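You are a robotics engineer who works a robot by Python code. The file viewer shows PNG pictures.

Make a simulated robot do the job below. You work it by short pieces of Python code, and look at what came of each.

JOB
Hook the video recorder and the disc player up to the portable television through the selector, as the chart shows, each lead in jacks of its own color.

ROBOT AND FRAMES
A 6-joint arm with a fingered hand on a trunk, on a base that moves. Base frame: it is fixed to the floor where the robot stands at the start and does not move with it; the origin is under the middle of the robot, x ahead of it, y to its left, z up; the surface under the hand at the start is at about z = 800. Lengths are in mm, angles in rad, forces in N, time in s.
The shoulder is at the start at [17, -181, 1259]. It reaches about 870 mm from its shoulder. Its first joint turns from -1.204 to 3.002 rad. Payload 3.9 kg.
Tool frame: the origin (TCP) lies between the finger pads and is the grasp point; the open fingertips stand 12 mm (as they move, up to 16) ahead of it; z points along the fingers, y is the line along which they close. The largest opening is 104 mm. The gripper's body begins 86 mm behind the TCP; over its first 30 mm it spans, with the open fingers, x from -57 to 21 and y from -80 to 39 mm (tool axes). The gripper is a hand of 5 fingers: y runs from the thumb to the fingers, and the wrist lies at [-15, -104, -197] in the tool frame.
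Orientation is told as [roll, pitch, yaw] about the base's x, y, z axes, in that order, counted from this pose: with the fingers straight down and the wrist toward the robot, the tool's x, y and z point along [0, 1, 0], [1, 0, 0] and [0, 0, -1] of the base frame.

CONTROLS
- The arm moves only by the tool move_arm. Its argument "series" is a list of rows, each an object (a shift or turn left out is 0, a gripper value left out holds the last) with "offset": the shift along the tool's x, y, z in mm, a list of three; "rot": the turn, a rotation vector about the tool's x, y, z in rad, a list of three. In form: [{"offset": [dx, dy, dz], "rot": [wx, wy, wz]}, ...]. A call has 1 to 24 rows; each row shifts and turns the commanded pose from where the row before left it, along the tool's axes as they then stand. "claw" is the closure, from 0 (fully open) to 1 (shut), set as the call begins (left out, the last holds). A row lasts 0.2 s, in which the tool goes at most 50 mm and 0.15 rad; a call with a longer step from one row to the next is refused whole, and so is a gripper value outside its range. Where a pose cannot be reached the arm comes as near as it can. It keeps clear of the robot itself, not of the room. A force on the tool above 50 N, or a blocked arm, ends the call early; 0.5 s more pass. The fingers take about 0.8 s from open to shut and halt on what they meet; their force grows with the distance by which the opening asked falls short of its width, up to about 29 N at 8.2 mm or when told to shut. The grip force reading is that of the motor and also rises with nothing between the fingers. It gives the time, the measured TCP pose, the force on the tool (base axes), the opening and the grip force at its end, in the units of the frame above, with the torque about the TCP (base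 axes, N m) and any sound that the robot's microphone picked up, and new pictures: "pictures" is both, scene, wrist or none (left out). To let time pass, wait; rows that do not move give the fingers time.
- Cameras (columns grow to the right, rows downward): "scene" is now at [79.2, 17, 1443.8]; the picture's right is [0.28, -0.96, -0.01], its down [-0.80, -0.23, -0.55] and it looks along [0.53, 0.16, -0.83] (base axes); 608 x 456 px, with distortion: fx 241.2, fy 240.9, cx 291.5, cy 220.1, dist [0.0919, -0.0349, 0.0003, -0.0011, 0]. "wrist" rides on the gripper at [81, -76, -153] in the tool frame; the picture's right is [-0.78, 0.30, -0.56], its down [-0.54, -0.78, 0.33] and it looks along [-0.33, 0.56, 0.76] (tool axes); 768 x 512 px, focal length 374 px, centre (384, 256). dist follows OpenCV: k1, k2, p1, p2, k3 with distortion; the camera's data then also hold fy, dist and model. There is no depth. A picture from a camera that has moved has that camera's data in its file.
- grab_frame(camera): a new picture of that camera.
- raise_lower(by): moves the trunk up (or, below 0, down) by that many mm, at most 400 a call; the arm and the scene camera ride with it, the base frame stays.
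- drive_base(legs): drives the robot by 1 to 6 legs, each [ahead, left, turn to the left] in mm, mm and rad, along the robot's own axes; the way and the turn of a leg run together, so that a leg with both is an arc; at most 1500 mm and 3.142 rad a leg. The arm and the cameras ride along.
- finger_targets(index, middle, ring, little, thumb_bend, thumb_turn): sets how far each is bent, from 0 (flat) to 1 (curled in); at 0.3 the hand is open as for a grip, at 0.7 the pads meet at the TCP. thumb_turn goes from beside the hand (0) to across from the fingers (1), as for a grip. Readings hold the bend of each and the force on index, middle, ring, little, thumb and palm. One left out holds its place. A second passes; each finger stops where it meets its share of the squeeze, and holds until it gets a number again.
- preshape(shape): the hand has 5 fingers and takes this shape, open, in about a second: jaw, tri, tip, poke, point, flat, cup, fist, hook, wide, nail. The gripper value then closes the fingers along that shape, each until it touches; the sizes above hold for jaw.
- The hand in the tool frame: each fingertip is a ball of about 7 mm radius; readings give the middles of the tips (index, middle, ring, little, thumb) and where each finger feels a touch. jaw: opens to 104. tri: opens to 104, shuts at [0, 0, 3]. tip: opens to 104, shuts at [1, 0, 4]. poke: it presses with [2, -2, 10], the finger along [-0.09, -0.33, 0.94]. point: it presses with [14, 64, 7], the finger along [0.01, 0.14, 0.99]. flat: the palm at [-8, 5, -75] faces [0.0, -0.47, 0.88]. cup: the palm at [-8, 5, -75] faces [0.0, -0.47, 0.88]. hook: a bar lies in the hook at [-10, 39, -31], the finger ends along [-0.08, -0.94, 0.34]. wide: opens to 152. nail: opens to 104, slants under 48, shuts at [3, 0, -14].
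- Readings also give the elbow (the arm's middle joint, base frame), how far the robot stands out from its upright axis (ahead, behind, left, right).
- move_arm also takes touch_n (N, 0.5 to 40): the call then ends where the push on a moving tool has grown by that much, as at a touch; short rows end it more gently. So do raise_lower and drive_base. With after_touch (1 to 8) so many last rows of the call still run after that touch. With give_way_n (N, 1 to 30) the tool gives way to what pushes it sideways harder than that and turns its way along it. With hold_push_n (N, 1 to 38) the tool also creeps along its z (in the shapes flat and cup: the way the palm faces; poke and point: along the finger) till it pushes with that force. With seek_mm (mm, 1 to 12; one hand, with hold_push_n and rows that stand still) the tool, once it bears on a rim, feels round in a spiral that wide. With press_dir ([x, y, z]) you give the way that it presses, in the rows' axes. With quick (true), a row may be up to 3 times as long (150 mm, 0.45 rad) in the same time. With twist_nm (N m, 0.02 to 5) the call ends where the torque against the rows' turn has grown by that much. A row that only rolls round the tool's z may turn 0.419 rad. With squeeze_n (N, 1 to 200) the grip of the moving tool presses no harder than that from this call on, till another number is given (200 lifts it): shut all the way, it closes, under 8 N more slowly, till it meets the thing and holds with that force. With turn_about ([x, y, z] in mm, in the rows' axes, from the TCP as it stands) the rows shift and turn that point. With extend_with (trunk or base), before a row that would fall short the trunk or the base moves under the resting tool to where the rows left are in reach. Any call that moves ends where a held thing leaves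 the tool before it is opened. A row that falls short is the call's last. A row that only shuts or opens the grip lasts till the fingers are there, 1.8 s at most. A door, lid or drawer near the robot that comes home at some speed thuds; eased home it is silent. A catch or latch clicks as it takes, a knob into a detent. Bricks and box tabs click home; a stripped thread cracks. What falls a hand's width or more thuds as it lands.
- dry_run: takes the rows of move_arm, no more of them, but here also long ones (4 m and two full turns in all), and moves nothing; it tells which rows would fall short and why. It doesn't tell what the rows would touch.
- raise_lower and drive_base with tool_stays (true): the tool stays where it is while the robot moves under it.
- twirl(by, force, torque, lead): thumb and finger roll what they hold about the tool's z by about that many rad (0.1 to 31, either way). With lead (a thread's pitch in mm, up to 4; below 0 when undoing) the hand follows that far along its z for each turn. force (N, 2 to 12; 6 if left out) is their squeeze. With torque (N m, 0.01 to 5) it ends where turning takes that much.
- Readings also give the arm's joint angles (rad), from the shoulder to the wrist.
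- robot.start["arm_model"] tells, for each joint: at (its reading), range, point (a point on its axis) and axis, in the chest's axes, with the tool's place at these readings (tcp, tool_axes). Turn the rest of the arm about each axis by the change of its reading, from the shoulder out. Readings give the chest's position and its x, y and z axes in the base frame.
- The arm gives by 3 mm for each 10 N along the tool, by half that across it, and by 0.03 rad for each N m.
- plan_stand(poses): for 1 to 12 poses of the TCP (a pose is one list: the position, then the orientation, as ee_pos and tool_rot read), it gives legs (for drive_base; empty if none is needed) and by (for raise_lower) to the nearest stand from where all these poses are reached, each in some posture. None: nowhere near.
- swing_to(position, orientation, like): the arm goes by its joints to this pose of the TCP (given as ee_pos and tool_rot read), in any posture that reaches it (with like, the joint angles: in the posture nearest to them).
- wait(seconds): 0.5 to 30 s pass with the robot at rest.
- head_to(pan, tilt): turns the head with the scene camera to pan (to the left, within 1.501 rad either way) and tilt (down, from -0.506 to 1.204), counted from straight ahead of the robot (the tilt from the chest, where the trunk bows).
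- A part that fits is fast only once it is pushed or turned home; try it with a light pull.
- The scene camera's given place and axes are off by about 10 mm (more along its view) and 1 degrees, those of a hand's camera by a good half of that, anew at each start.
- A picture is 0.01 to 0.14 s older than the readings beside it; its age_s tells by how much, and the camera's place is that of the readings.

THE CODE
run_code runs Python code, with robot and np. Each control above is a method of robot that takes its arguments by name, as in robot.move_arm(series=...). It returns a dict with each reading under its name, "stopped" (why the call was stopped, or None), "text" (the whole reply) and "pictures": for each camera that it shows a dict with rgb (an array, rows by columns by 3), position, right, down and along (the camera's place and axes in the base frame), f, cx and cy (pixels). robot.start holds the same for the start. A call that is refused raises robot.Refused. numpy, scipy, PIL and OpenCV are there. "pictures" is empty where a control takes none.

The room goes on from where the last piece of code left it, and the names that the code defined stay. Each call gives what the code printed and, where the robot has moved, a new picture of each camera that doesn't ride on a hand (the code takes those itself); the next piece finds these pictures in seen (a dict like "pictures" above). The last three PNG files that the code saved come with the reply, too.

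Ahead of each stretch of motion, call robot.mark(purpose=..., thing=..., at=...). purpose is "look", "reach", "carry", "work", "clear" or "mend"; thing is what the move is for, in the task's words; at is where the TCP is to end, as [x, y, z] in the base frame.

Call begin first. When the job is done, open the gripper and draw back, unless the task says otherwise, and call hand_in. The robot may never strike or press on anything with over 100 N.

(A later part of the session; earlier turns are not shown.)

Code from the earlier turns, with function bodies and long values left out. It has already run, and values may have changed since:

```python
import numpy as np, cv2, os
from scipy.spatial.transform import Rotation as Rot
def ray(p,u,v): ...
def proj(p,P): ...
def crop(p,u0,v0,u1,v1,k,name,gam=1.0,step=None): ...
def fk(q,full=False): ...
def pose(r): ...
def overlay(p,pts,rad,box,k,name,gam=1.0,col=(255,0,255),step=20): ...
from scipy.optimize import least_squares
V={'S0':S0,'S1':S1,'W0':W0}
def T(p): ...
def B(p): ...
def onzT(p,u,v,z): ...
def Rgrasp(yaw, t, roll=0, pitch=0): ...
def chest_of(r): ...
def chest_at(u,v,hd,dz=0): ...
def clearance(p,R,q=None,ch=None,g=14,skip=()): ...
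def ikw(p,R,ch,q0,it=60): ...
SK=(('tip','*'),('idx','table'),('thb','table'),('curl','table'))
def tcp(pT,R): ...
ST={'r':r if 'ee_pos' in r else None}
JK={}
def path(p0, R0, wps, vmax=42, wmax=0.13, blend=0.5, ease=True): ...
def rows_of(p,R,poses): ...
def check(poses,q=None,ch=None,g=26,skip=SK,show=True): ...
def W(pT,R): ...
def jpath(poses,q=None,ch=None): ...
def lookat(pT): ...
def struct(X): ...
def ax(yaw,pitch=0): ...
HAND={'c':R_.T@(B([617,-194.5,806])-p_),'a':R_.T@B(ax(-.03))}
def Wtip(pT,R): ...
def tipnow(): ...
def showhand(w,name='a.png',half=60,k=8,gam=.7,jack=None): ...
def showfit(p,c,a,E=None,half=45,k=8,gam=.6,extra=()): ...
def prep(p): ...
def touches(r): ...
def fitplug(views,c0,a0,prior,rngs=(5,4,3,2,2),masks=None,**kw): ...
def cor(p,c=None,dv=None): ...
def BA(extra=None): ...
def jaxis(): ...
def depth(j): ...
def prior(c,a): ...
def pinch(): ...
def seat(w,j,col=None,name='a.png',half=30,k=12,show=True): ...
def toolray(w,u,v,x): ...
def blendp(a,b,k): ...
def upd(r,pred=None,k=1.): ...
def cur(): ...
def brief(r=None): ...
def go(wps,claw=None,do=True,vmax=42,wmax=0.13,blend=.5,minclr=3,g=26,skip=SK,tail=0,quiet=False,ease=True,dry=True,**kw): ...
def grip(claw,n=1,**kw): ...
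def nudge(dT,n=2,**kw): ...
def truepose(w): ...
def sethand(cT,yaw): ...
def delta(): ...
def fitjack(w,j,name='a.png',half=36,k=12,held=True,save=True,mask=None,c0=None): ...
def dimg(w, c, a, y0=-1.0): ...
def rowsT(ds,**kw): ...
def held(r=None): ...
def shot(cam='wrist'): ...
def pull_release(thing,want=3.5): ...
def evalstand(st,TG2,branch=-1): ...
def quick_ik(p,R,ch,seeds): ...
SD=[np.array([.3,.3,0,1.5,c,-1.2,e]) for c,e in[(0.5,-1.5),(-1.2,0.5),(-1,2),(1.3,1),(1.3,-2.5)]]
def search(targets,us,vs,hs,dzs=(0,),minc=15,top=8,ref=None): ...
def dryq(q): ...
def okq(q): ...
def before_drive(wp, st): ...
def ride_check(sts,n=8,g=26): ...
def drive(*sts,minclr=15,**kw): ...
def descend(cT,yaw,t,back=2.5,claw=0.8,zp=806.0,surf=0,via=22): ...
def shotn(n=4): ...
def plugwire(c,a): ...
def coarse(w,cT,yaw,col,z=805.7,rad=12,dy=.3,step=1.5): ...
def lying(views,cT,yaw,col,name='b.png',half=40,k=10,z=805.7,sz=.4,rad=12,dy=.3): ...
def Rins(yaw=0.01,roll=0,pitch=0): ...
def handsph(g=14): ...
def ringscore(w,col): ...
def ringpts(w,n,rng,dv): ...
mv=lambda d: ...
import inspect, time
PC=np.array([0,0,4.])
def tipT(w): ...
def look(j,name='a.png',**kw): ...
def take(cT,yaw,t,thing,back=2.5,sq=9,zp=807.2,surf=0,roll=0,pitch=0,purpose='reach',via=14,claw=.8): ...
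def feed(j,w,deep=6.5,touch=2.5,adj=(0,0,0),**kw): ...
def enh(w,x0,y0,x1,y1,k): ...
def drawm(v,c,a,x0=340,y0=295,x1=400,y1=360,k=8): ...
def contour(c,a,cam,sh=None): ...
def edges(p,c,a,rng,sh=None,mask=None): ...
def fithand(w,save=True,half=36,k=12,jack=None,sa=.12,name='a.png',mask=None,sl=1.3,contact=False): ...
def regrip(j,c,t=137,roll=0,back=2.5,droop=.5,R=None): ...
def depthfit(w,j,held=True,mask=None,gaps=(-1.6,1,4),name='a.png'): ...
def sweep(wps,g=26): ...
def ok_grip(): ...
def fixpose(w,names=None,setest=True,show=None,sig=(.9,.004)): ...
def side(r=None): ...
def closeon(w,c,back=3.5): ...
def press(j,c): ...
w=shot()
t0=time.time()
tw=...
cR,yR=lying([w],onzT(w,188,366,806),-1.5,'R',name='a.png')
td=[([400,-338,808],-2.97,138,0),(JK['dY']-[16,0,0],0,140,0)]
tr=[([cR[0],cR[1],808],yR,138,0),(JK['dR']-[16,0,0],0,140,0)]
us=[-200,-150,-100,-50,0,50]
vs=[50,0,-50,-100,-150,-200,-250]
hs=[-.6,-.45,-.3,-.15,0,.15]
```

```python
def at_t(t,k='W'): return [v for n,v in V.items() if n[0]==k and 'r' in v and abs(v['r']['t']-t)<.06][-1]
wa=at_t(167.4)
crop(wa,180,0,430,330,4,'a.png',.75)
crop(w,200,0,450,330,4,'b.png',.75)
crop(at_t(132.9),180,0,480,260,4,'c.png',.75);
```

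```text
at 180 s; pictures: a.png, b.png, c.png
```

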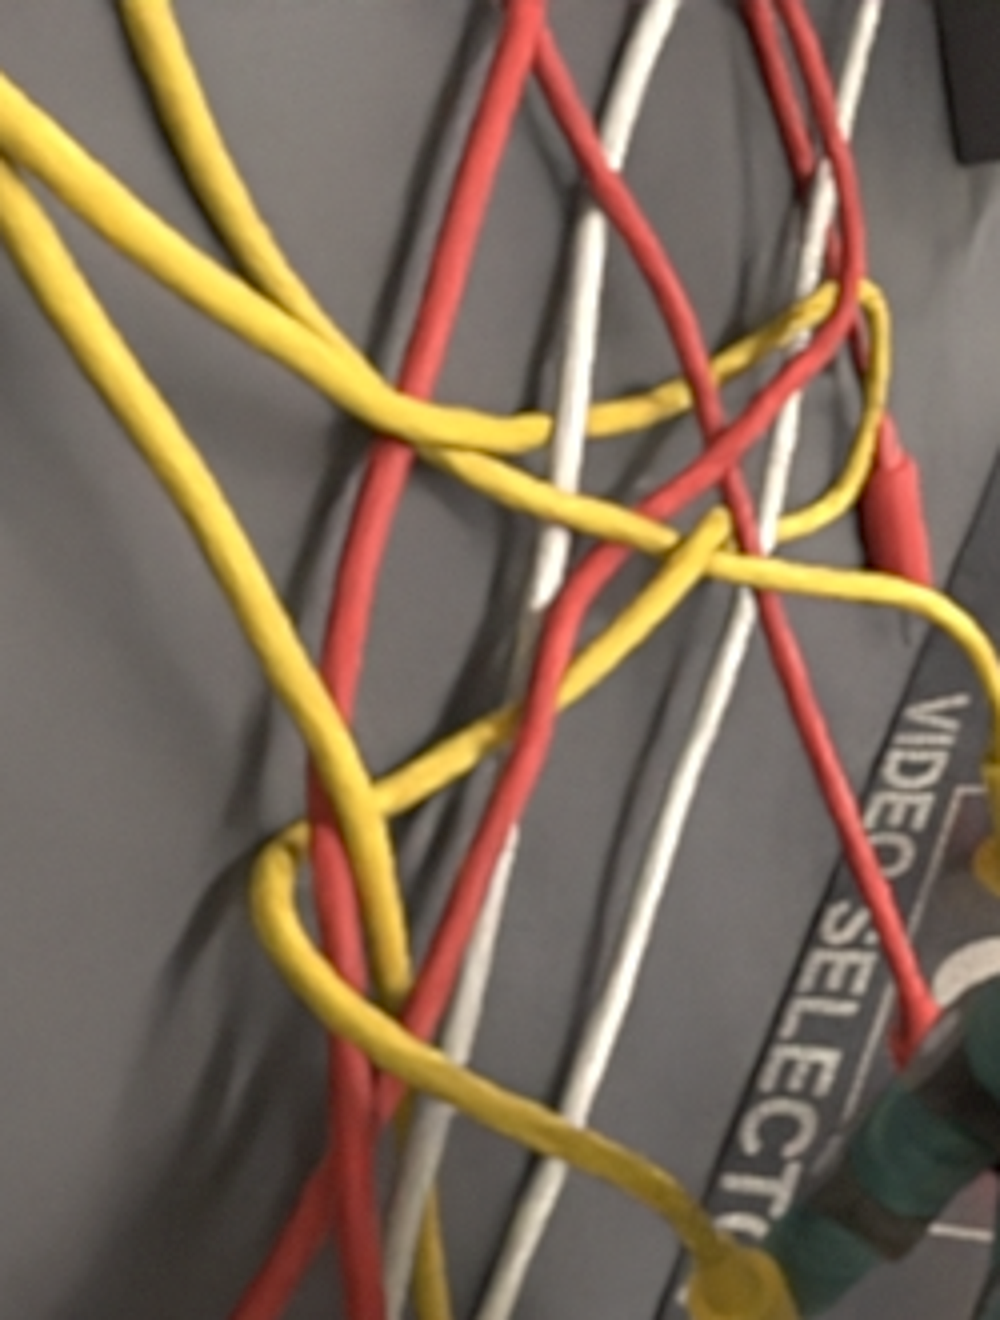

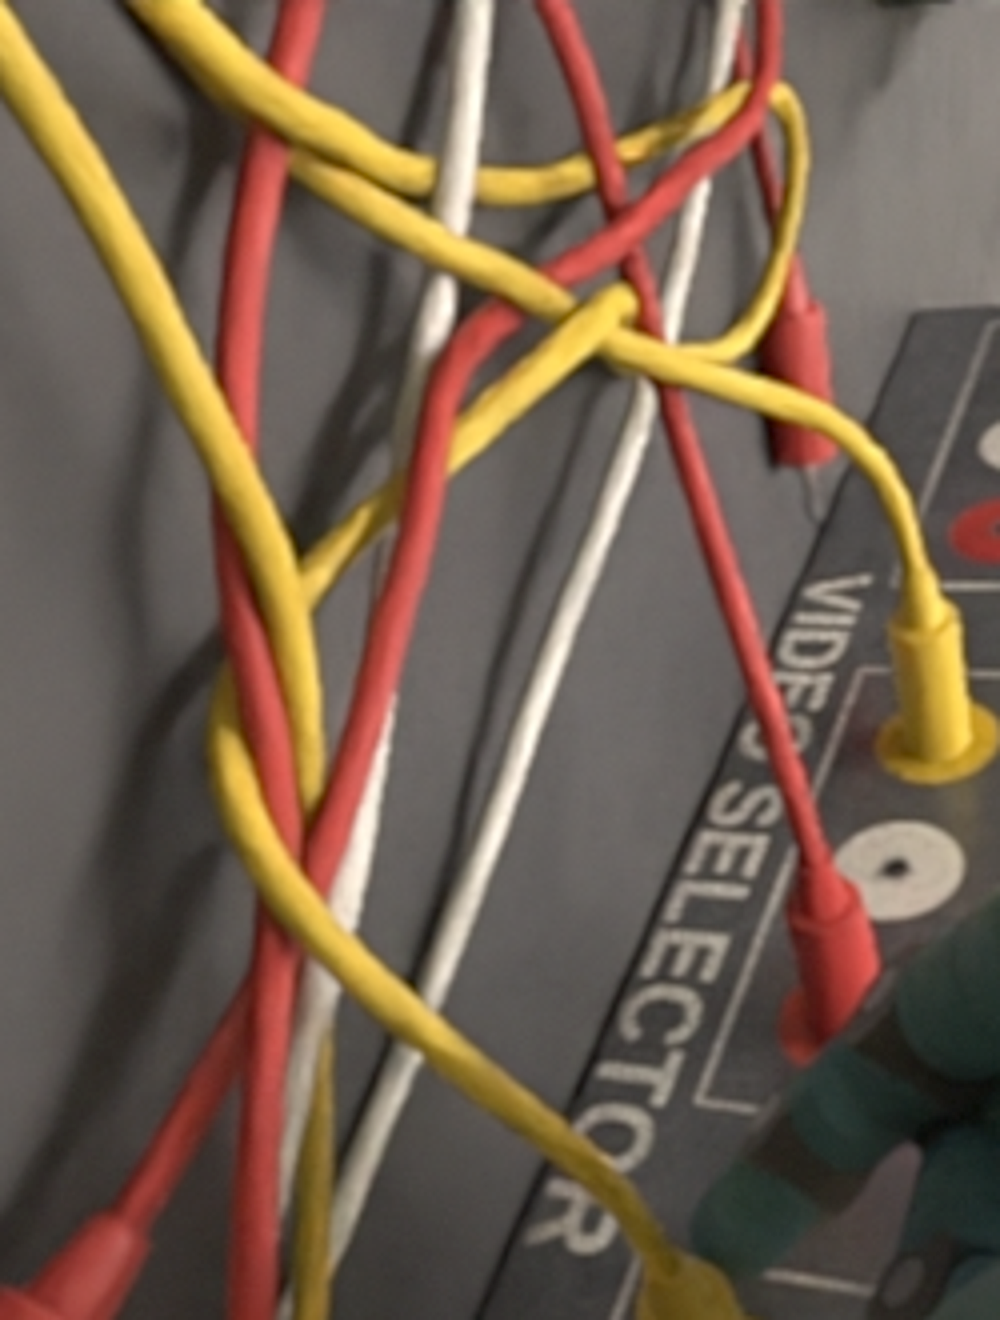

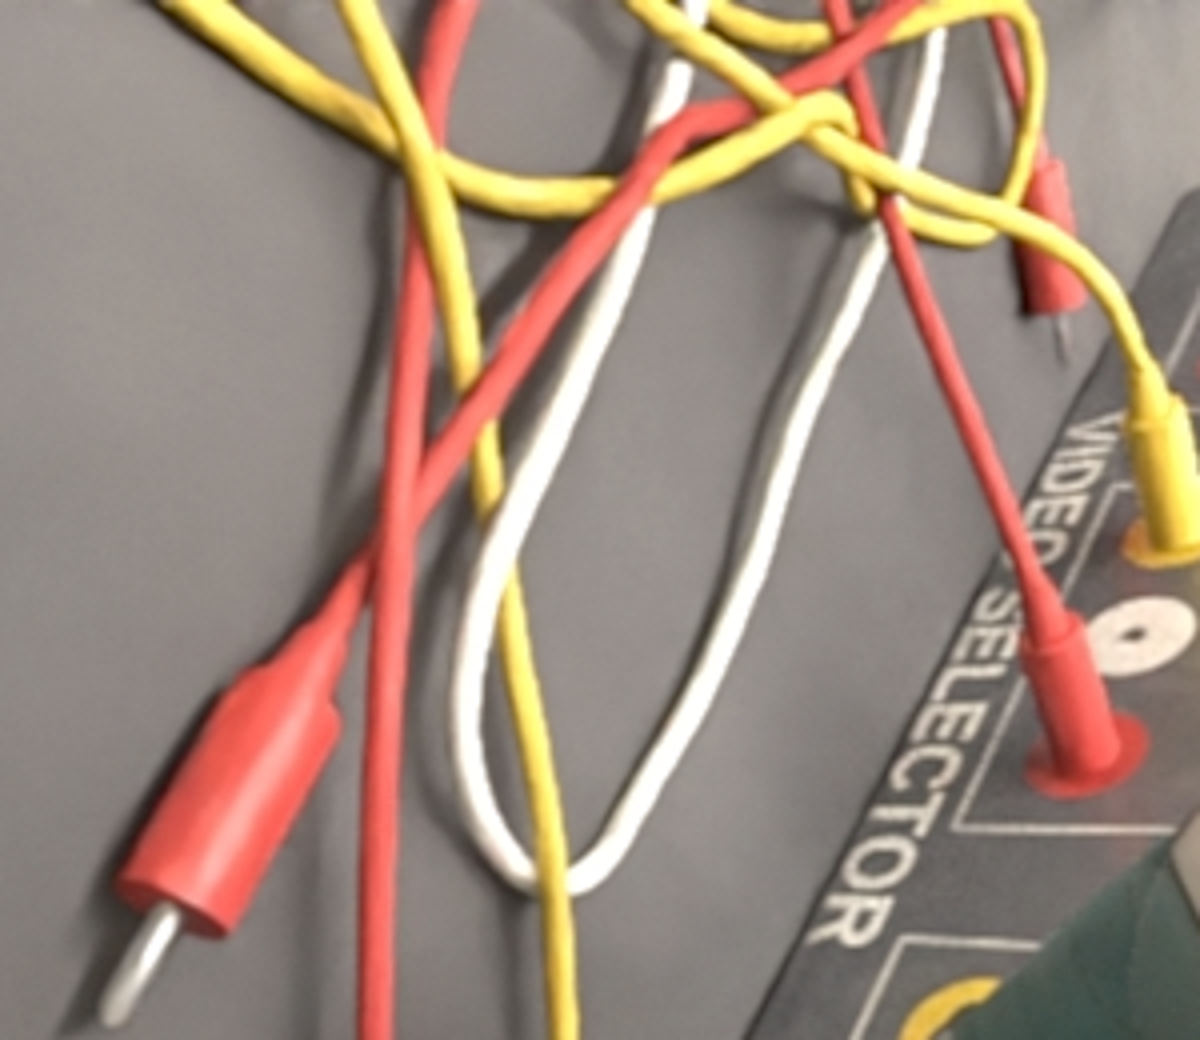

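```python
def margin(st,targets):
    ch=chest_at(*st);m=9;qs=[]
    for pT,yaw,t,ro in targets:
        R=Rgrasp(yaw,t,ro);q=quick_ik(tcp(pT,R),R,ch,SD)
        if q is None: return -1,None
        m=min(m,q[1]-(.05-.35*max(q[0],0))+.1,q[5]+2.01,-.15-q[5],q[3]-.35,2.45-q[3],3.0-abs(q[6]),2.9-abs(q[4]),1.5-q[1]);qs.append(q[[0,1,3,4,5,6]].round(2).tolist())
    return m,qs
def best(targets,us,vs,hs,dzs=(0,),top=6):
    out=[]
    for u in us:
        for v in vs:
            for h_ in hs:
                for dz in dzs:
                    m,qs=margin((u,v,h_,dz),targets)
                    if m>0: out.append((round(m,2),(u,v,h_,dz),qs))
    out.sort(key=lambda o:-o[0])
    for o in out[:top]: print(o)
    return out
o=best(td+tr,[-30,0,30,60],[-100,-70,-40,-10],[-.2,-.1,0,.1],(0,45,90))
```

```text
(np.float64(0.22), (-30, -10, 0, 45), [[0.67, -0.04, 0.57, -0.78, -1.79, 1.23], [-0.04, 1.05, 1.2, 2.06, -1.13, -2.49], [0.64, 0.04, 0.59, -0.95, -0.69, 0.38], [0.4, 0.95, 0.63, 1.82, -1.46, -2.72]])
(np.float64(0.2), (0, -40, 0.1, 90), [[0.5, -0.01, 0.72, -0.72, -1.81, 1.3], [-0.38, 1.14, 1.25, 2.39, -0.91, -2.71], [0.46, 0.08, 0.73, -0.97, -0.73, 0.49], [-0.08, 1.05, 0.84, 2.23, -1.23, -2.8]])
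(np.float64(0.19), (-30, -40, 0, 45), [[0.67, -0.09, 0.58, -0.81, -1.82, 1.26], [-0.13, 1.07, 1.35, 2.07, -1.01, -2.42], [0.63, -0.0, 0.62, -1.0, -0.73, 0.4], [0.14, 1.01, 0.96, 1.98, -1.3, -2.58]])
(np.float64(0.17), (0, -70, 0.1, 90), [[0.51, -0.06, 0.7, -0.74, -1.84, 1.34], [-0.45, 1.15, 1.39, 2.4, -0.79, -2.67], [0.46, 0.03, 0.73, -1.02, -0.76, 0.51], [-0.25, 1.1, 1.05, 2.33, -1.08, -2.75]])
(np.float64(0.17), (0, -40, 0, 90), [[0.6, -0.09, 0.55, -0.8, -1.75, 1.33], [-0.17, 1.0, 1.27, 2.07, -1.02, -2.55], [0.56, 0.01, 0.58, -1.11, -0.67, 0.55], [0.14, 0.95, 0.82, 1.97, -1.32, -2.72]])
(np.float64(0.16), (-30, -10, -0.1, 0), [[0.71, -0.13, 0.64, -0.89, -1.85, 1.13], [0.11, 1.0, 1.32, 1.89, -1.23, -2.31], [0.69, -0.05, 0.68, -0.91, -0.76, 0.2], [0.44, 0.93, 0.85, 1.74, -1.5, -2.53]])
at 180 s; pictures: none, as the robot has not moved
```

```python
stD=(-30,-10,-.09)
evalstand(stD,{'P2':td[0],'dY':td[1],'red':tr[0],'dR':tr[1]})
th='red lead, plug for the disc player'
hp=W([cR[0]-2,cR[1]+14,862],Rgrasp(yR,138));p0,R0=cur()
robot.mark(purpose='reach',thing=th,at=tcp([cR[0],cR[1],808],hp[1]).tolist())
go([(p0+B([-10,0,26]),R0),hp],wmax=.148)
drive(stD,tool_stays=True)
g_=robot.head_to(**lookat([440,-430,830]));upd(g_)
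s=shot('scene');crop(s,0,0,608,456,2,'a.png',.7)
w1=shot();crop(w1,0,0,768,512,1.5,'b.png',.8);
```

```text
stand (-30, -10, -0.09)
   P2 [ 0.7  -0.12  0.66 -0.88 -1.86  1.12] [(47.0, 'cam', 'table'), (75.0, 'fore', 'chart')]
   dY [ 0.09  1.02  1.32  1.92 -1.21 -2.32] [(12.0, 'curl', 'disc'), (83.0, 'palm', 'table')]
   red [ 0.68 -0.05  0.7  -0.9  -0.77  0.19] [(34.0, 'curl', 'sel'), (47.0, 'cam', 'table')]
   dR [ 0.42  0.94  0.86  1.76 -1.49 -2.53] [(12.0, 'curl', 'disc'), (83.0, 'palm', 'table')]
rows 13 ik err 0.0 jump 0.24 q end [ 0.22  0.19  0.    1.59 -0.54 -1.18 -0.03] [(24.0, 'curl', 'sel', 0), (45.0, 'curl', 'shelf', 0), (47.0, 'curl', 'tv', 0)]
t 183.6 | pinch [ 591.8 -368.6  863.1] F [ 0.1 -0.2 -0.4] gap 22.0 grip 0.1 ff [0.0, 0.0, 0.0, 0.0, 0.0, 0.0] q [ 0.22  0.19  1.6  -0.55 -1.2  -0.04]
t 186.6 | pinch [ 594.6 -366.5  863.5] F [ 0.3  0.4 -0.7] gap 22.0 grip 0.1 ff [0.0, 0.0, 0.0, 0.0, 0.1, 0.0] q [ 0.66 -0.09  0.94 -0.81 -0.94  0.  ]
   base [-33. -11.] -0.089
at 188 s; pictures: scene, a.png, b.png
```

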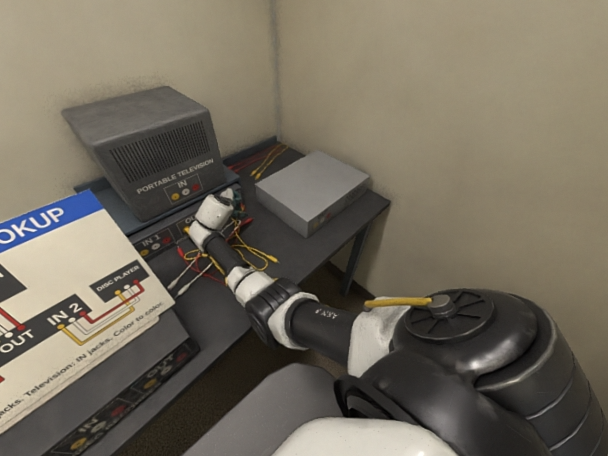

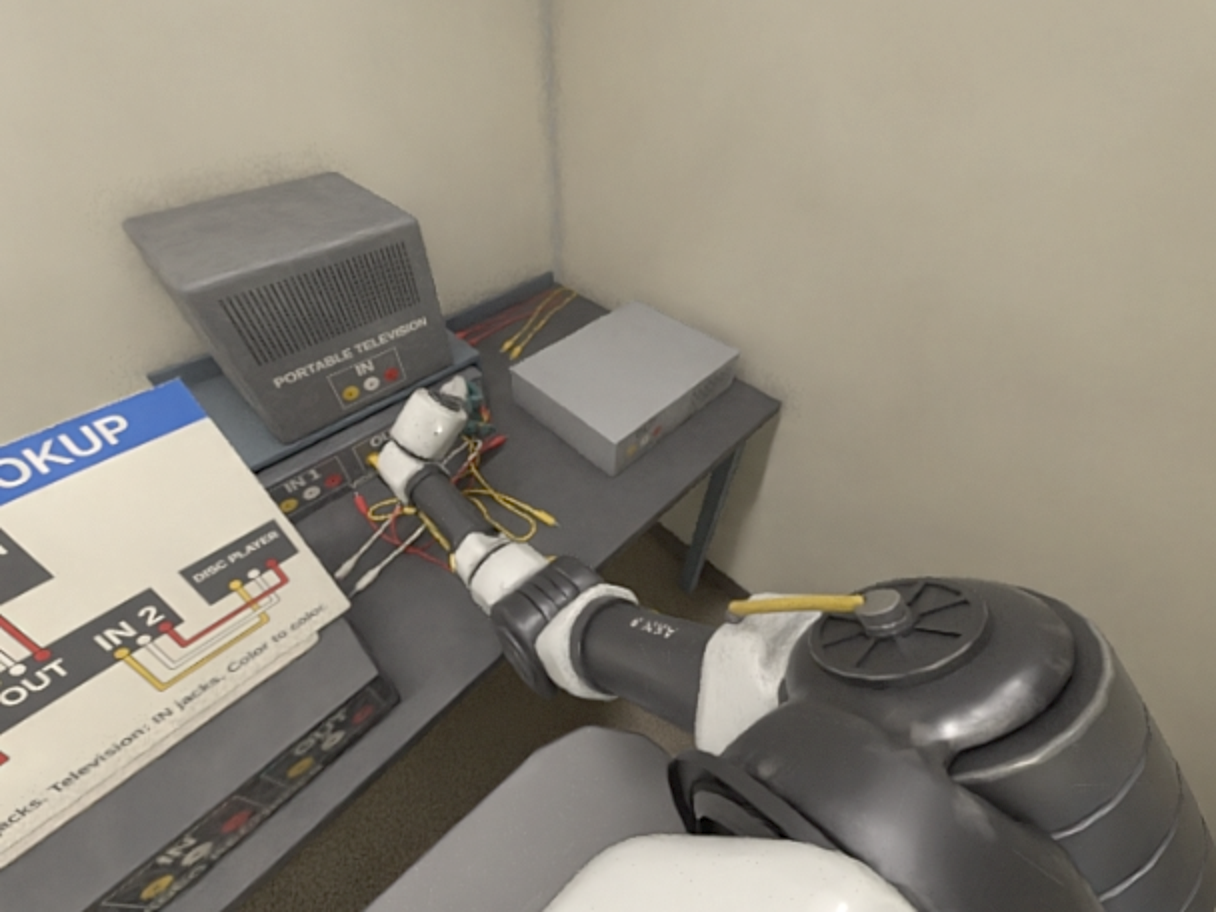

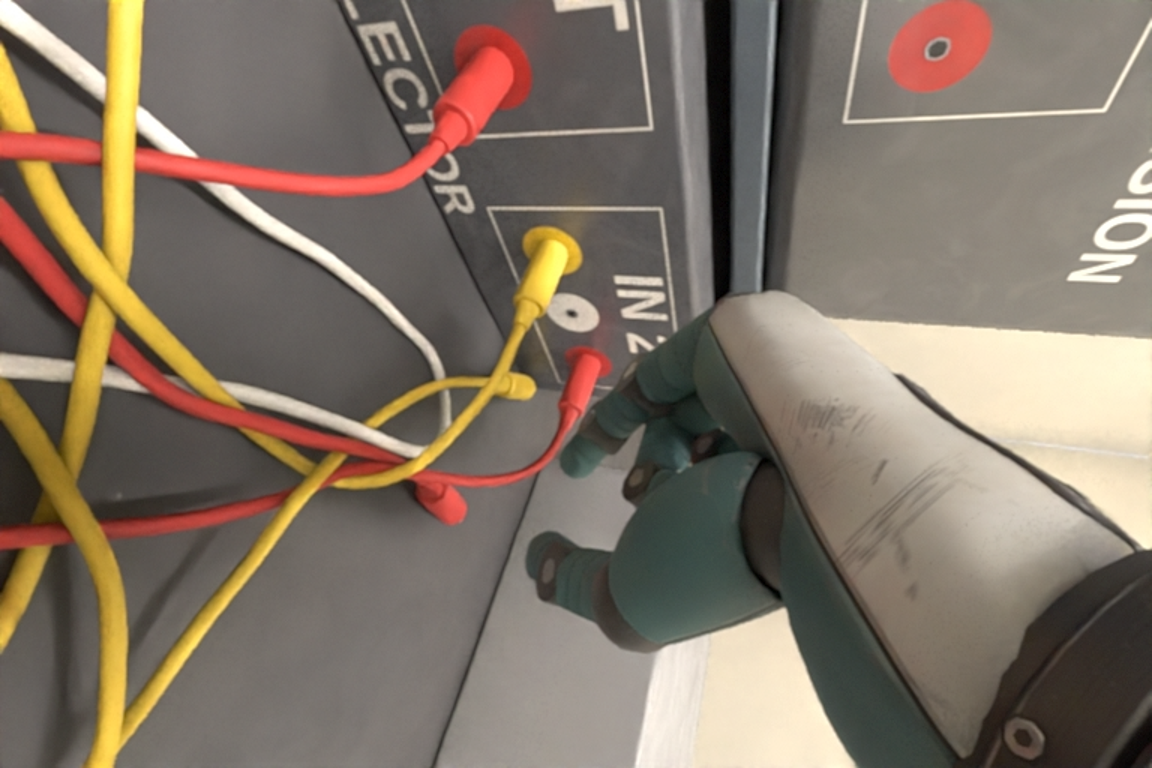

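```python
fixpose(w1,names=[n for n in JK if n[0] in 'iot'],sig=(1.5,.004))
def cord3d(pa,A,pb,Bp,k=1.5):
    ca,cb=cor(pa),cor(pb);Bp=(np.array(Bp,float)+.5)/k-.5;ts=np.linspace(0,len(Bp)-1,200);Bd=np.c_[np.interp(ts,range(len(Bp)),Bp[:,0]),np.interp(ts,range(len(Bp)),Bp[:,1])];out=[]
    for x,y in (np.array(A,float)+.5)/k-.5:
        o,d=ray(ca,x,y);s=np.arange(40,420,1.)[:,None];X=o+d*s;okz=(X[:,2]>798)&(X[:,2]<1000);X=X[okz];uv=proj(cb,X);D=np.linalg.norm(uv[:,None]-Bd[None],axis=2).min(1);i=D.argmin();out.append(np.r_[T(X[i]),D[i]])
    return np.array(out).round(0)
print(cord3d(w,[(470,712),(440,685),(415,640),(400,580),(395,500),(398,420),(402,350),(400,300),(392,240)],w1,[(565,425),(548,458),(520,475),(480,481),(440,478),(400,470),(350,470),(300,490),(250,508),(170,522),(80,531),(0,538)]))
print(cord3d(w,[(515,435),(470,400),(420,350),(390,305),(386,260)],w1,[(520,335),(497,385),(465,420),(425,460),(385,480),(345,483),(310,468),(260,437)]))
cR,yR=lying([w1,w],cR,yR,'R')
overlay(cor(s),[B(JK[n]) for n in('dY','dW','dR','tvY','tvW','tvR','i1Y','i1W','i1R')],0,(130,170,380,270),5,'a.png',.7);
```

```text
fixpose {'oR': 19, 'i2Y': 17, 'i2W': 15, 'i2R': 18, 'tvR': 22} med 0.71 tcp shift [1.  1.3 0.2] vs est [1.  1.3 0.2]
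[[ 641. -395.  843.    3.]
 [ 625. -393.  840.    1.]
 [ 613. -387.  836.    0.]
 [ 604. -378.  832.    0.]
 [ 595. -364.  827.    1.]
 [ 587. -348.  823.    0.]
 [ 580. -332.  818.    1.]
 [ 574. -321.  815.    1.]
 [ 563. -312.  813.    1.]]
[[ 612. -332.  840.    0.]
 [ 596. -333.  832.    1.]
 [ 580. -331.  823.    1.]
 [ 572. -325.  815.    0.]
 [ 569. -312.  808.    1.]]
lying [ 592.9 -382.3  807.8] yaw -1.555 pitch -0.095 n [44, 37]
at 188 s; pictures: b.png, a.png
```

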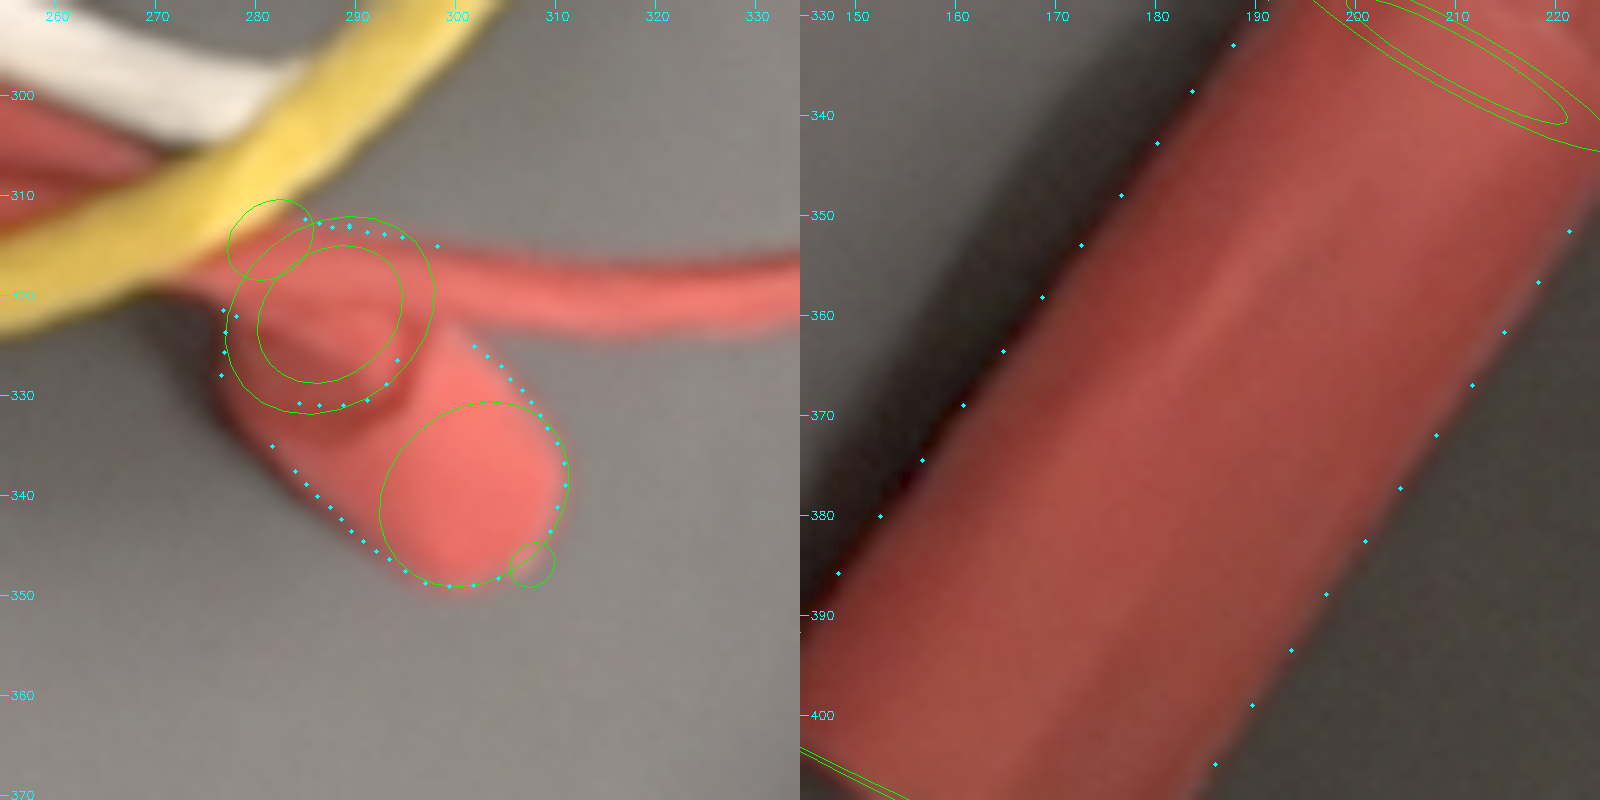

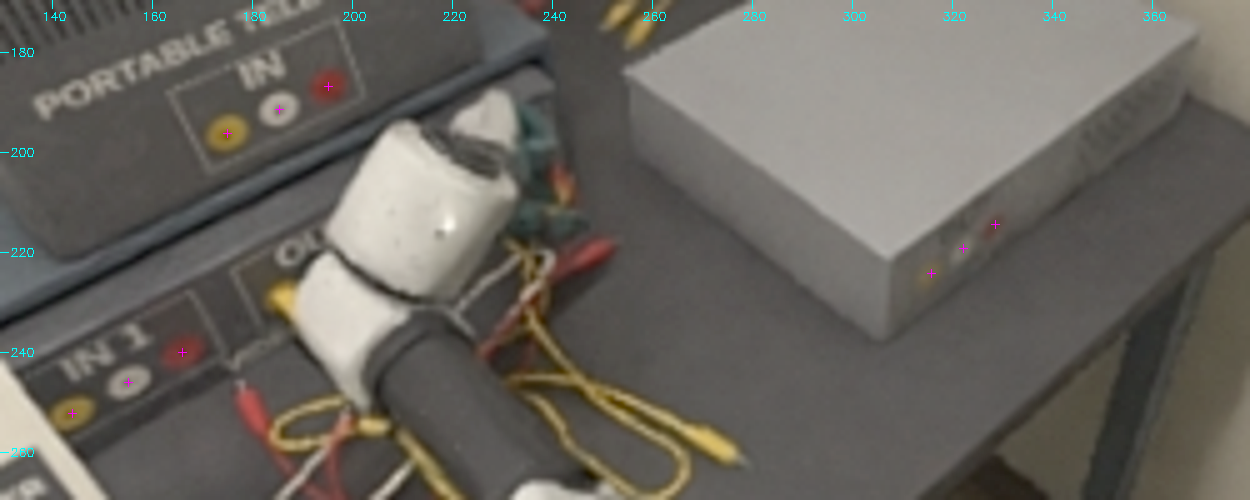

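```python
Rg=Rgrasp(yR,138);p0,R0=cur()
appr=[W([588,-402,852],Rg),W([589,-400,828],Rg)]
carry=[W([580,-405,830],Rgrasp(-1.7,139)),W([430,-438,850],Rgrasp(-2.0,140)),W([322,-470,850],Rgrasp(-1.75,140)),W([292,-615,850],Rgrasp(-.9,140)),W([312,-600,846],Rgrasp(-.15,140)),W([335,-592,845],Rgrasp(0,140))]
ps=path(p0,R0,appr+[W([593,-382,808],Rg)]+carry,wmax=.148);print(jpath(ps)[::2].round(2));check(ps,g=20)
sub=[ps[int(round(i))] for i in np.linspace(0,len(ps)-1,24)];print(robot.dry_run(series=rows_of(p0,R0,sub))['text'].split('\n')[0])
```

```text
[[ 0.64 -0.04  0.96 -0.74 -0.9  -0.05  0.  ]
 [ 0.65 -0.02  0.8  -0.82 -0.8   0.11  0.01]
 [ 0.5   0.    1.12 -0.78 -1.06  0.12  0.03]
 [ 0.32  0.04  1.43 -0.73 -1.23  0.12  0.01]
 [ 0.05  0.17  1.77 -0.56 -1.24  0.02  0.  ]
 [-0.26  0.55  1.97 -0.21 -1.05  0.06  0.  ]
 [-0.61  1.09  1.88 -0.15 -0.57  0.48  0.01]
 [-0.78  1.3   1.58 -0.23 -0.07  0.62 52.19]
 [-0.66  1.26  1.37 -0.24  0.39  0.4  25.26]
 [-0.41  1.17  1.12 -0.57  0.82  0.42  0.  ]
 [ 0.01  1.03  0.77 -0.99  1.3   0.33  0.  ]
 [ 0.3   0.95  0.53 -1.27  1.53  0.21  0.02]]
rows 23 ik err 56.6 jump 1.11 q end [ 0.3   0.95  0.    0.53 -1.27  1.53  0.21] [(9.0, 'curl', 'disc', 9), (37.0, 'curl', 'sel', 0), (58.0, 'palm', 'table', 2), (65.0, 'curl', 'shelf', 0)]
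would fall short: row 15, 16, 17, 18, 19, 20, 21, 22 (row 15: the arm can't take that pose from this posture; short by 14.0 mm and 0.087 rad; another posture of the arm reaches the last pose; with extend_with the robot looks for a place from which the rows are in reach)
at 188 s; pictures: scene
```

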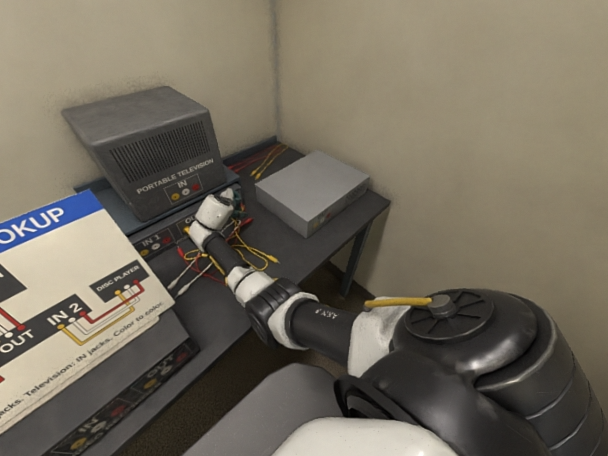

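```python
def fkw(q,ch=None):
    ch=ch or chest_of(ST['r']);p,R=fk(q);return ch[0]+ch[1]@p,ch[1]@R
def qof(wp,seed,ch=None):
    s=np.array(seed,float)
    if len(s)==6: s=np.r_[s[:2],0,s[2:]]
    q,e=ikw(*wp,ch or chest_of(ST['r']),s,it=150);assert e<1.5,('ik',e);return q
def jposes(qs,n=6):
    out=[]
    for a,b in zip(qs[:-1],qs[1:]): out+=[fkw(a+(b-a)*k) for k in np.linspace(0,1,n+1)[1:]]
    return out
def jsmooth(qs,vmax=42,wmax=.145,jmax=.2,blend=.35):
    # rounded joint path, cut into rows within the tool's and the joints' step limits
    qs=[np.array(q,float) for q in qs];D=[qs[0]];c_=qs[0]
    for i in range(1,len(qs)):
        if i<len(qs)-1:
            a=qs[i]+(qs[i-1]-qs[i])*blend;b=qs[i]+(qs[i+1]-qs[i])*blend
            D+=[c_+(a-c_)*k for k in np.linspace(0,1,15)[1:]]+[(1-k)**2*a+2*k*(1-k)*qs[i]+k*k*b for k in np.linspace(0,1,15)[1:]];c_=b
        else: D+=[c_+(qs[i]-c_)*k for k in np.linspace(0,1,15)[1:]]
    D=np.array(D);Ps=[fkw(q) for q in D]
    s=np.r_[0,np.cumsum([max(np.linalg.norm(b[0]-a[0])/vmax,np.linalg.norm(Rot.from_matrix(a[1].T@b[1]).as_rotvec())/wmax,np.abs(y-x).max()/jmax,1e-9) for a,b,x,y in zip(Ps[:-1],Ps[1:],D[:-1],D[1:])])]
    n=int(np.ceil(s[-1]))
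    while True:
        w_=np.ones(n)
        if n>=3: w_[0]=.5;w_[-1]=.35
        if n>=5: w_[1]=.85;w_[-2]=.7
        if w_.sum()>=s[-1]: break
        n+=1
    x=np.cumsum(w_)/w_.sum()*s[-1];return np.stack([np.interp(x,s,D[:,k]) for k in range(7)],1)
def tell(p,R):
    y=T(R[:,1]);a=T(R@HAND['a']);return np.r_[T(p+R@PC).round(0),round(np.arctan2(-y[0],y[1]),2),round(np.degrees(np.arcsin(y[2]))),round(np.degrees(np.arcsin(a[2])))]
def jgo(qs,do=True,g=10,minclr=5,show=True,q0=None,frm=None,**kw):
    p0,R0=frm or cur();q0=qof((p0,R0),ST['r']['joint angles'] if q0 is None else q0);sk={k:kw.pop(k) for k in('vmax','wmax','jmax','blend') if k in kw}
    Q=jsmooth([q0]+list(qs),**sk);ps=[fkw(q) for q in Q];ch=chest_of(ST['r']);worst={}
    for i,(q,(p,R)) in enumerate(zip(Q,ps)):
        for d,a,b in clearance(p,R,q,ch,g,SK)[:3]:
            if d<worst.get(b,(999,))[0]: worst[b]=(d,a,b,i)
    wl=sorted(worst.values())[:4];print('rows',len(ps),wl)
    if show:
        for q,pr in list(zip(Q,ps))[1::2]: print('  ',tell(*pr),q[[0,1,3,4,5,6]].round(2))
    if not do:
        pre=[] if frm is None else path(*cur(),[frm],vmax=200,wmax=1,ease=False);al=pre+ps
        sub=al if len(al)<=24 else [al[int(round(i))] for i in np.linspace(0,len(al)-1,24)]
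        print(robot.dry_run(series=rows_of(*cur(),sub))['text'].split('\n')[0]);return ps
    assert wl[0][0]>=minclr
    rows=rows_of(p0,R0,ps)
    for i in range(0,len(rows),24):
        r=robot.move_arm(series=rows[i:i+24],**kw)
        if r['stopped']: break
    upd(r,None if r['stopped'] else ps[-1],.8);brief();d=T(pose(r)[0]-ps[-1][0])
    if np.abs(d).max()>2.5: print('   miss',d.round(1))
    return r
HAND.update(c=np.array([.5,-.6,8.3]),a=np.array([-.74,0,.67]))
pk=W([593,-382,808],Rg);qa=qof(pk,[.68,-.05,.7,-.9,-.77,.19])
q1=qof(W([575,-408,835],Rgrasp(-1.7,139)),qa);q2=qof(W([430,-432,850],Rgrasp(-1.95,140)),[.2,.08,1.6,-.65,-1.25,.08]);q3=qof(W([318,-465,850],Rgrasp(-1.6,140)),[-.3,.6,1.97,-.2,-1,.06])
q4=qof(W([300,-635,850],Rgrasp(-.55,140)),[-.4,1.17,1.12,-.57,.82,.42]);q5=qof(W([335,-592,845],Rgrasp(0,140)),[.3,.95,.53,-1.27,1.53,.21])
_=jgo([q1,q2,q3,q4,q5],do=False,frm=pk,q0=qa)
```

```text
rows 23 [(-8.0, 'curl', 'disc', 11), (43.0, 'curl', 'sel', 0), (60.0, 'palm', 'table', 13), (71.0, 'curl', 'shelf', 0)]
   [ 560.   -412.    834.     -1.73    0.     -1.  ] [ 0.6  -0.    0.95 -0.78 -0.94  0.11]
   [ 481.   -428.    842.     -1.87    0.     -2.  ] [ 0.4   0.02  1.29 -0.75 -1.14  0.11]
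   [ 404.  -451.   842.    -1.9    0.    -2. ] [ 0.19  0.1   1.59 -0.65 -1.22  0.08]
   [ 339.   -477.    843.     -1.69    1.     -1.  ] [-0.12  0.32  1.88 -0.41 -1.11  0.01]
   [ 349.   -515.    841.     -1.44    5.      5.  ] [-0.25  0.52  1.82 -0.36 -0.76  0.06]
   [ 363.  -553.   835.    -1.2    6.    10. ] [-0.31  0.7   1.65 -0.39 -0.38  0.15]
   [ 360.   -584.    830.     -0.96    5.     10.  ] [-0.35  0.86  1.47 -0.42  0.01  0.25]
   [ 342.   -610.    835.     -0.73    2.      7.  ] [-0.38  1.02  1.27 -0.47  0.39  0.33]
   [ 321.   -632.    851.     -0.51   -1.      3.  ] [-0.33  1.12  1.06 -0.59  0.77  0.38]
   [ 321.   -633.    856.     -0.26   -4.      1.  ] [-0.05  1.07  0.8  -0.89  1.16  0.31]
   [ 332.   -601.    846.     -0.04   -1.     -1.  ] [ 0.25  0.97  0.57 -1.21  1.47  0.22]
every row is in reach
at 188 s; pictures: scene
```

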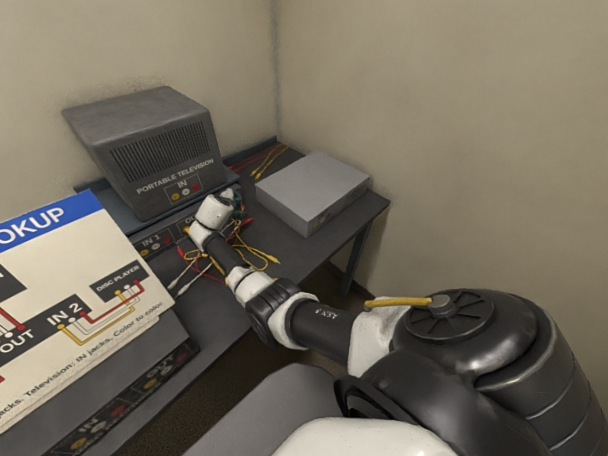

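```python
def qpos(pT,qt):
    qt=np.array(qt,float);qt=np.r_[qt[:2],0,qt[2:]] if len(qt)==6 else qt
    def mk(x): q=qt.copy();q[[0,1,3]]=x;return q
    def f(x): p,R=fkw(mk(x));return T(p+R@PC)-pT
    return mk(least_squares(f,qt[[0,1,3]]).x)
q2=qof(W([430,-425,850],Rgrasp(-1.95,140)),q2);q3=qof(W([312,-450,850],Rgrasp(-1.65,140)),q3)
qm=qpos([305,-575,850],[-.55,1.05,1.6,-.35,-.05,.3])
CARRY=[q1,q2,q3,qm,q4,q5]
_=jgo(CARRY,do=False,frm=pk,q0=qa)
```

```text
rows 25 [(15.0, 'curl', 'disc', 6), (44.0, 'curl', 'sel', 0), (61.0, 'palm', 'table', 0), (72.0, 'curl', 'shelf', 0)]
   [ 558.   -411.    834.     -1.73    0.     -1.  ] [ 0.59 -0.01  0.96 -0.78 -0.94  0.11]
   [ 477.   -423.    843.     -1.88    0.     -2.  ] [ 0.39  0.01  1.31 -0.76 -1.15  0.11]
   [ 397.  -442.   841.    -1.9    0.    -2. ] [ 0.16  0.08  1.62 -0.67 -1.23  0.07]
   [ 325.   -468.    844.     -1.69    0.      0.  ] [-0.16  0.29  1.93 -0.46 -1.13 -0.  ]
   [ 306.   -518.    848.     -1.45   -1.      9.  ] [-0.36  0.57  1.92 -0.39 -0.88  0.05]
   [ 306.   -559.    850.     -1.21   -7.     14.  ] [-0.51  0.85  1.84 -0.38 -0.61  0.13]
   [ 309.   -577.    849.     -0.95  -14.     14.  ] [-0.65  1.11  1.75 -0.37 -0.36  0.2 ]
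   [ 315.   -588.    846.     -0.67  -18.      7.  ] [-0.74  1.33  1.61 -0.37 -0.03  0.29]
   [ 315.   -619.    851.     -0.58  -12.      2.  ] [-0.62  1.31  1.37 -0.42  0.36  0.37]
   [ 309.  -638.   856.    -0.5   -3.     0. ] [-0.4   1.19  1.1  -0.55  0.75  0.4 ]
   [ 320.   -634.    856.     -0.27   -4.      1.  ] [-0.06  1.07  0.81 -0.88  1.15  0.32]
   [ 332.   -601.    846.     -0.04   -1.     -1.  ] [ 0.25  0.97  0.57 -1.21  1.47  0.22]
would fall short: row 16, 17, 18, 19, 20 (row 16: the arm can't take that pose from this posture; short by 4.0 mm and 0.07 rad; another posture of the arm reaches the last pose; with extend_with the robot looks for a place from which the rows are in reach)
at 188 s; pictures: scene
```

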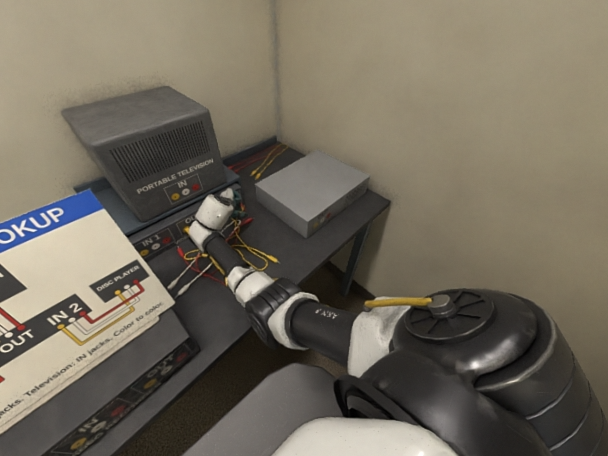

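```python
import io,contextlib
def quiet(f,*a,**k):
    b=io.StringIO()
    with contextlib.redirect_stdout(b): r=f(*a,**k)
    return r,b.getvalue()
for pT,wr in [([325,-560,850],[-.45,0,.2]),([325,-540,850],[-.6,0,.3]),([330,-580,850],[-.7,0,.6]),([320,-520,850],[-.8,0,.3]),([315,-560,850],[-.9,0,.6])]:
    qm=qpos(pT,[-.4,.95,1.6]+wr);_,tx=quiet(jgo,[q1,q2,q3,qm,q4,q5],do=False,frm=pk,q0=qa);L=tx.strip().split('\n');print(pT,wr,tell(*fkw(qm)),qm.round(2),L[0][:70],L[-1][:60])
```

```text
[325, -560, 850] [-0.45, 0, 0.2] [ 325.   -560.    850.     -0.57  -19.     10.  ] [-0.71  1.28  0.    1.64 -0.45  0.    0.2 ] rows 25 [(15.0, 'curl', 'disc', 6), (44.0, 'curl', 'sel', 0), (61.0, ' would fall short: row 17, 18, 19, 20 (row 17: the arm can't 
[325, -540, 850] [-0.6, 0, 0.3] [ 325.   -540.    850.     -0.52  -21.     11.  ] [-0.72  1.28  0.    1.67 -0.6   0.    0.3 ] rows 26 [(15.0, 'curl', 'disc', 6), (43.0, 'curl', 'sel', 0), (61.0, ' every row is in reach
[330, -580, 850] [-0.7, 0, 0.6] [ 330.   -580.    850.     -0.77  -11.     10.  ] [-0.61  1.2   0.    1.55 -0.7   0.    0.6 ] rows 24 [(15.0, 'curl', 'disc', 6), (44.0, 'curl', 'sel', 0), (61.0, ' every row is in reach
[320, -520, 850] [-0.8, 0, 0.3] [ 321.   -520.    849.     -0.28  -34.     10.  ] [-0.8   1.41  0.    1.69 -0.8   0.    0.3 ] rows 28 [(15.0, 'curl', 'disc', 6), (44.0, 'curl', 'sel', 0), (59.0, ' would fall short: row 17, 18, 19, 20, 21, 22, 23, 24 (row 17
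[315, -560, 850] [-0.9, 0, 0.6] [ 317.   -560.    848.     -0.42  -32.      8.  ] [-0.81  1.47  0.    1.6  -0.9   0.    0.6 ] rows 27 [(15.0, 'curl', 'disc', 6), (44.0, 'curl', 'sel', 0), (61.0, ' would fall short: row 16, 17, 18, 19, 20, 21, 22, 23, 24 (ro
at 188 s; pictures: scene
```

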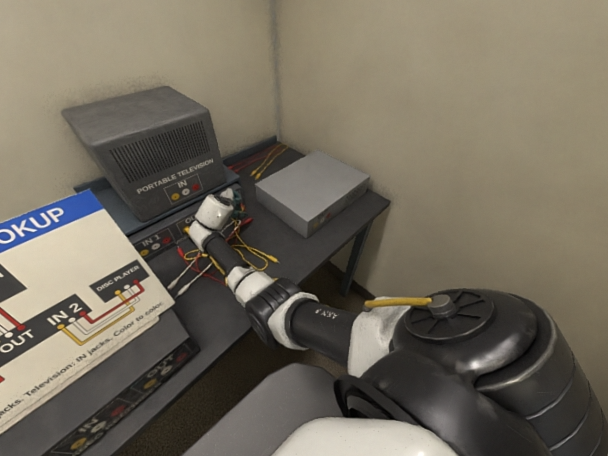

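```python
qm=qpos([328,-582,850],[-.4,.95,1.6,-.7,0,.6]);q2=qof(W([430,-416,848],Rgrasp(-2.0,140)),q2);q3=qof(W([315,-445,848],Rgrasp(-1.75,140)),q3)
robot.mark(purpose='reach',thing=th,at=tcp([593,-382,808],Rg).tolist())
go([W([588,-402,852],Rg),W([589,-399,826],Rg),W([592,-388,816],Rg)],vmax=18,claw=.8,quiet=True)
w2=shot();fixpose(w2,names=[n for n in JK if n[0] in 'iot'],sig=(1.5,.004));crop(w2,260,230,460,400,5,'a.png',.75)
c_,y_=lying([w2],cR,yR,'R',rad=8,z=806.5)
```

```text
t 189.5 | pinch [ 590.7 -387.7  814.9] F [-0.5 -0.4  2.4] gap 21.6 grip 0.1 ff [0.1, 0.1, 0.0, 0.1, 0.0, 0.0] q [ 0.63 -0.03  0.83 -0.8  -0.77  0.05]
fixpose {'i2Y': 19, 'i2W': 14} med 0.74 tcp shift [2.  0.6 1.1] vs est [1.3 0.8 0.5]
lying [ 597.6 -380.4  806.7] yaw -1.414 pitch -0.022 n [48]
at 190 s; pictures: scene, a.png, b.png
```

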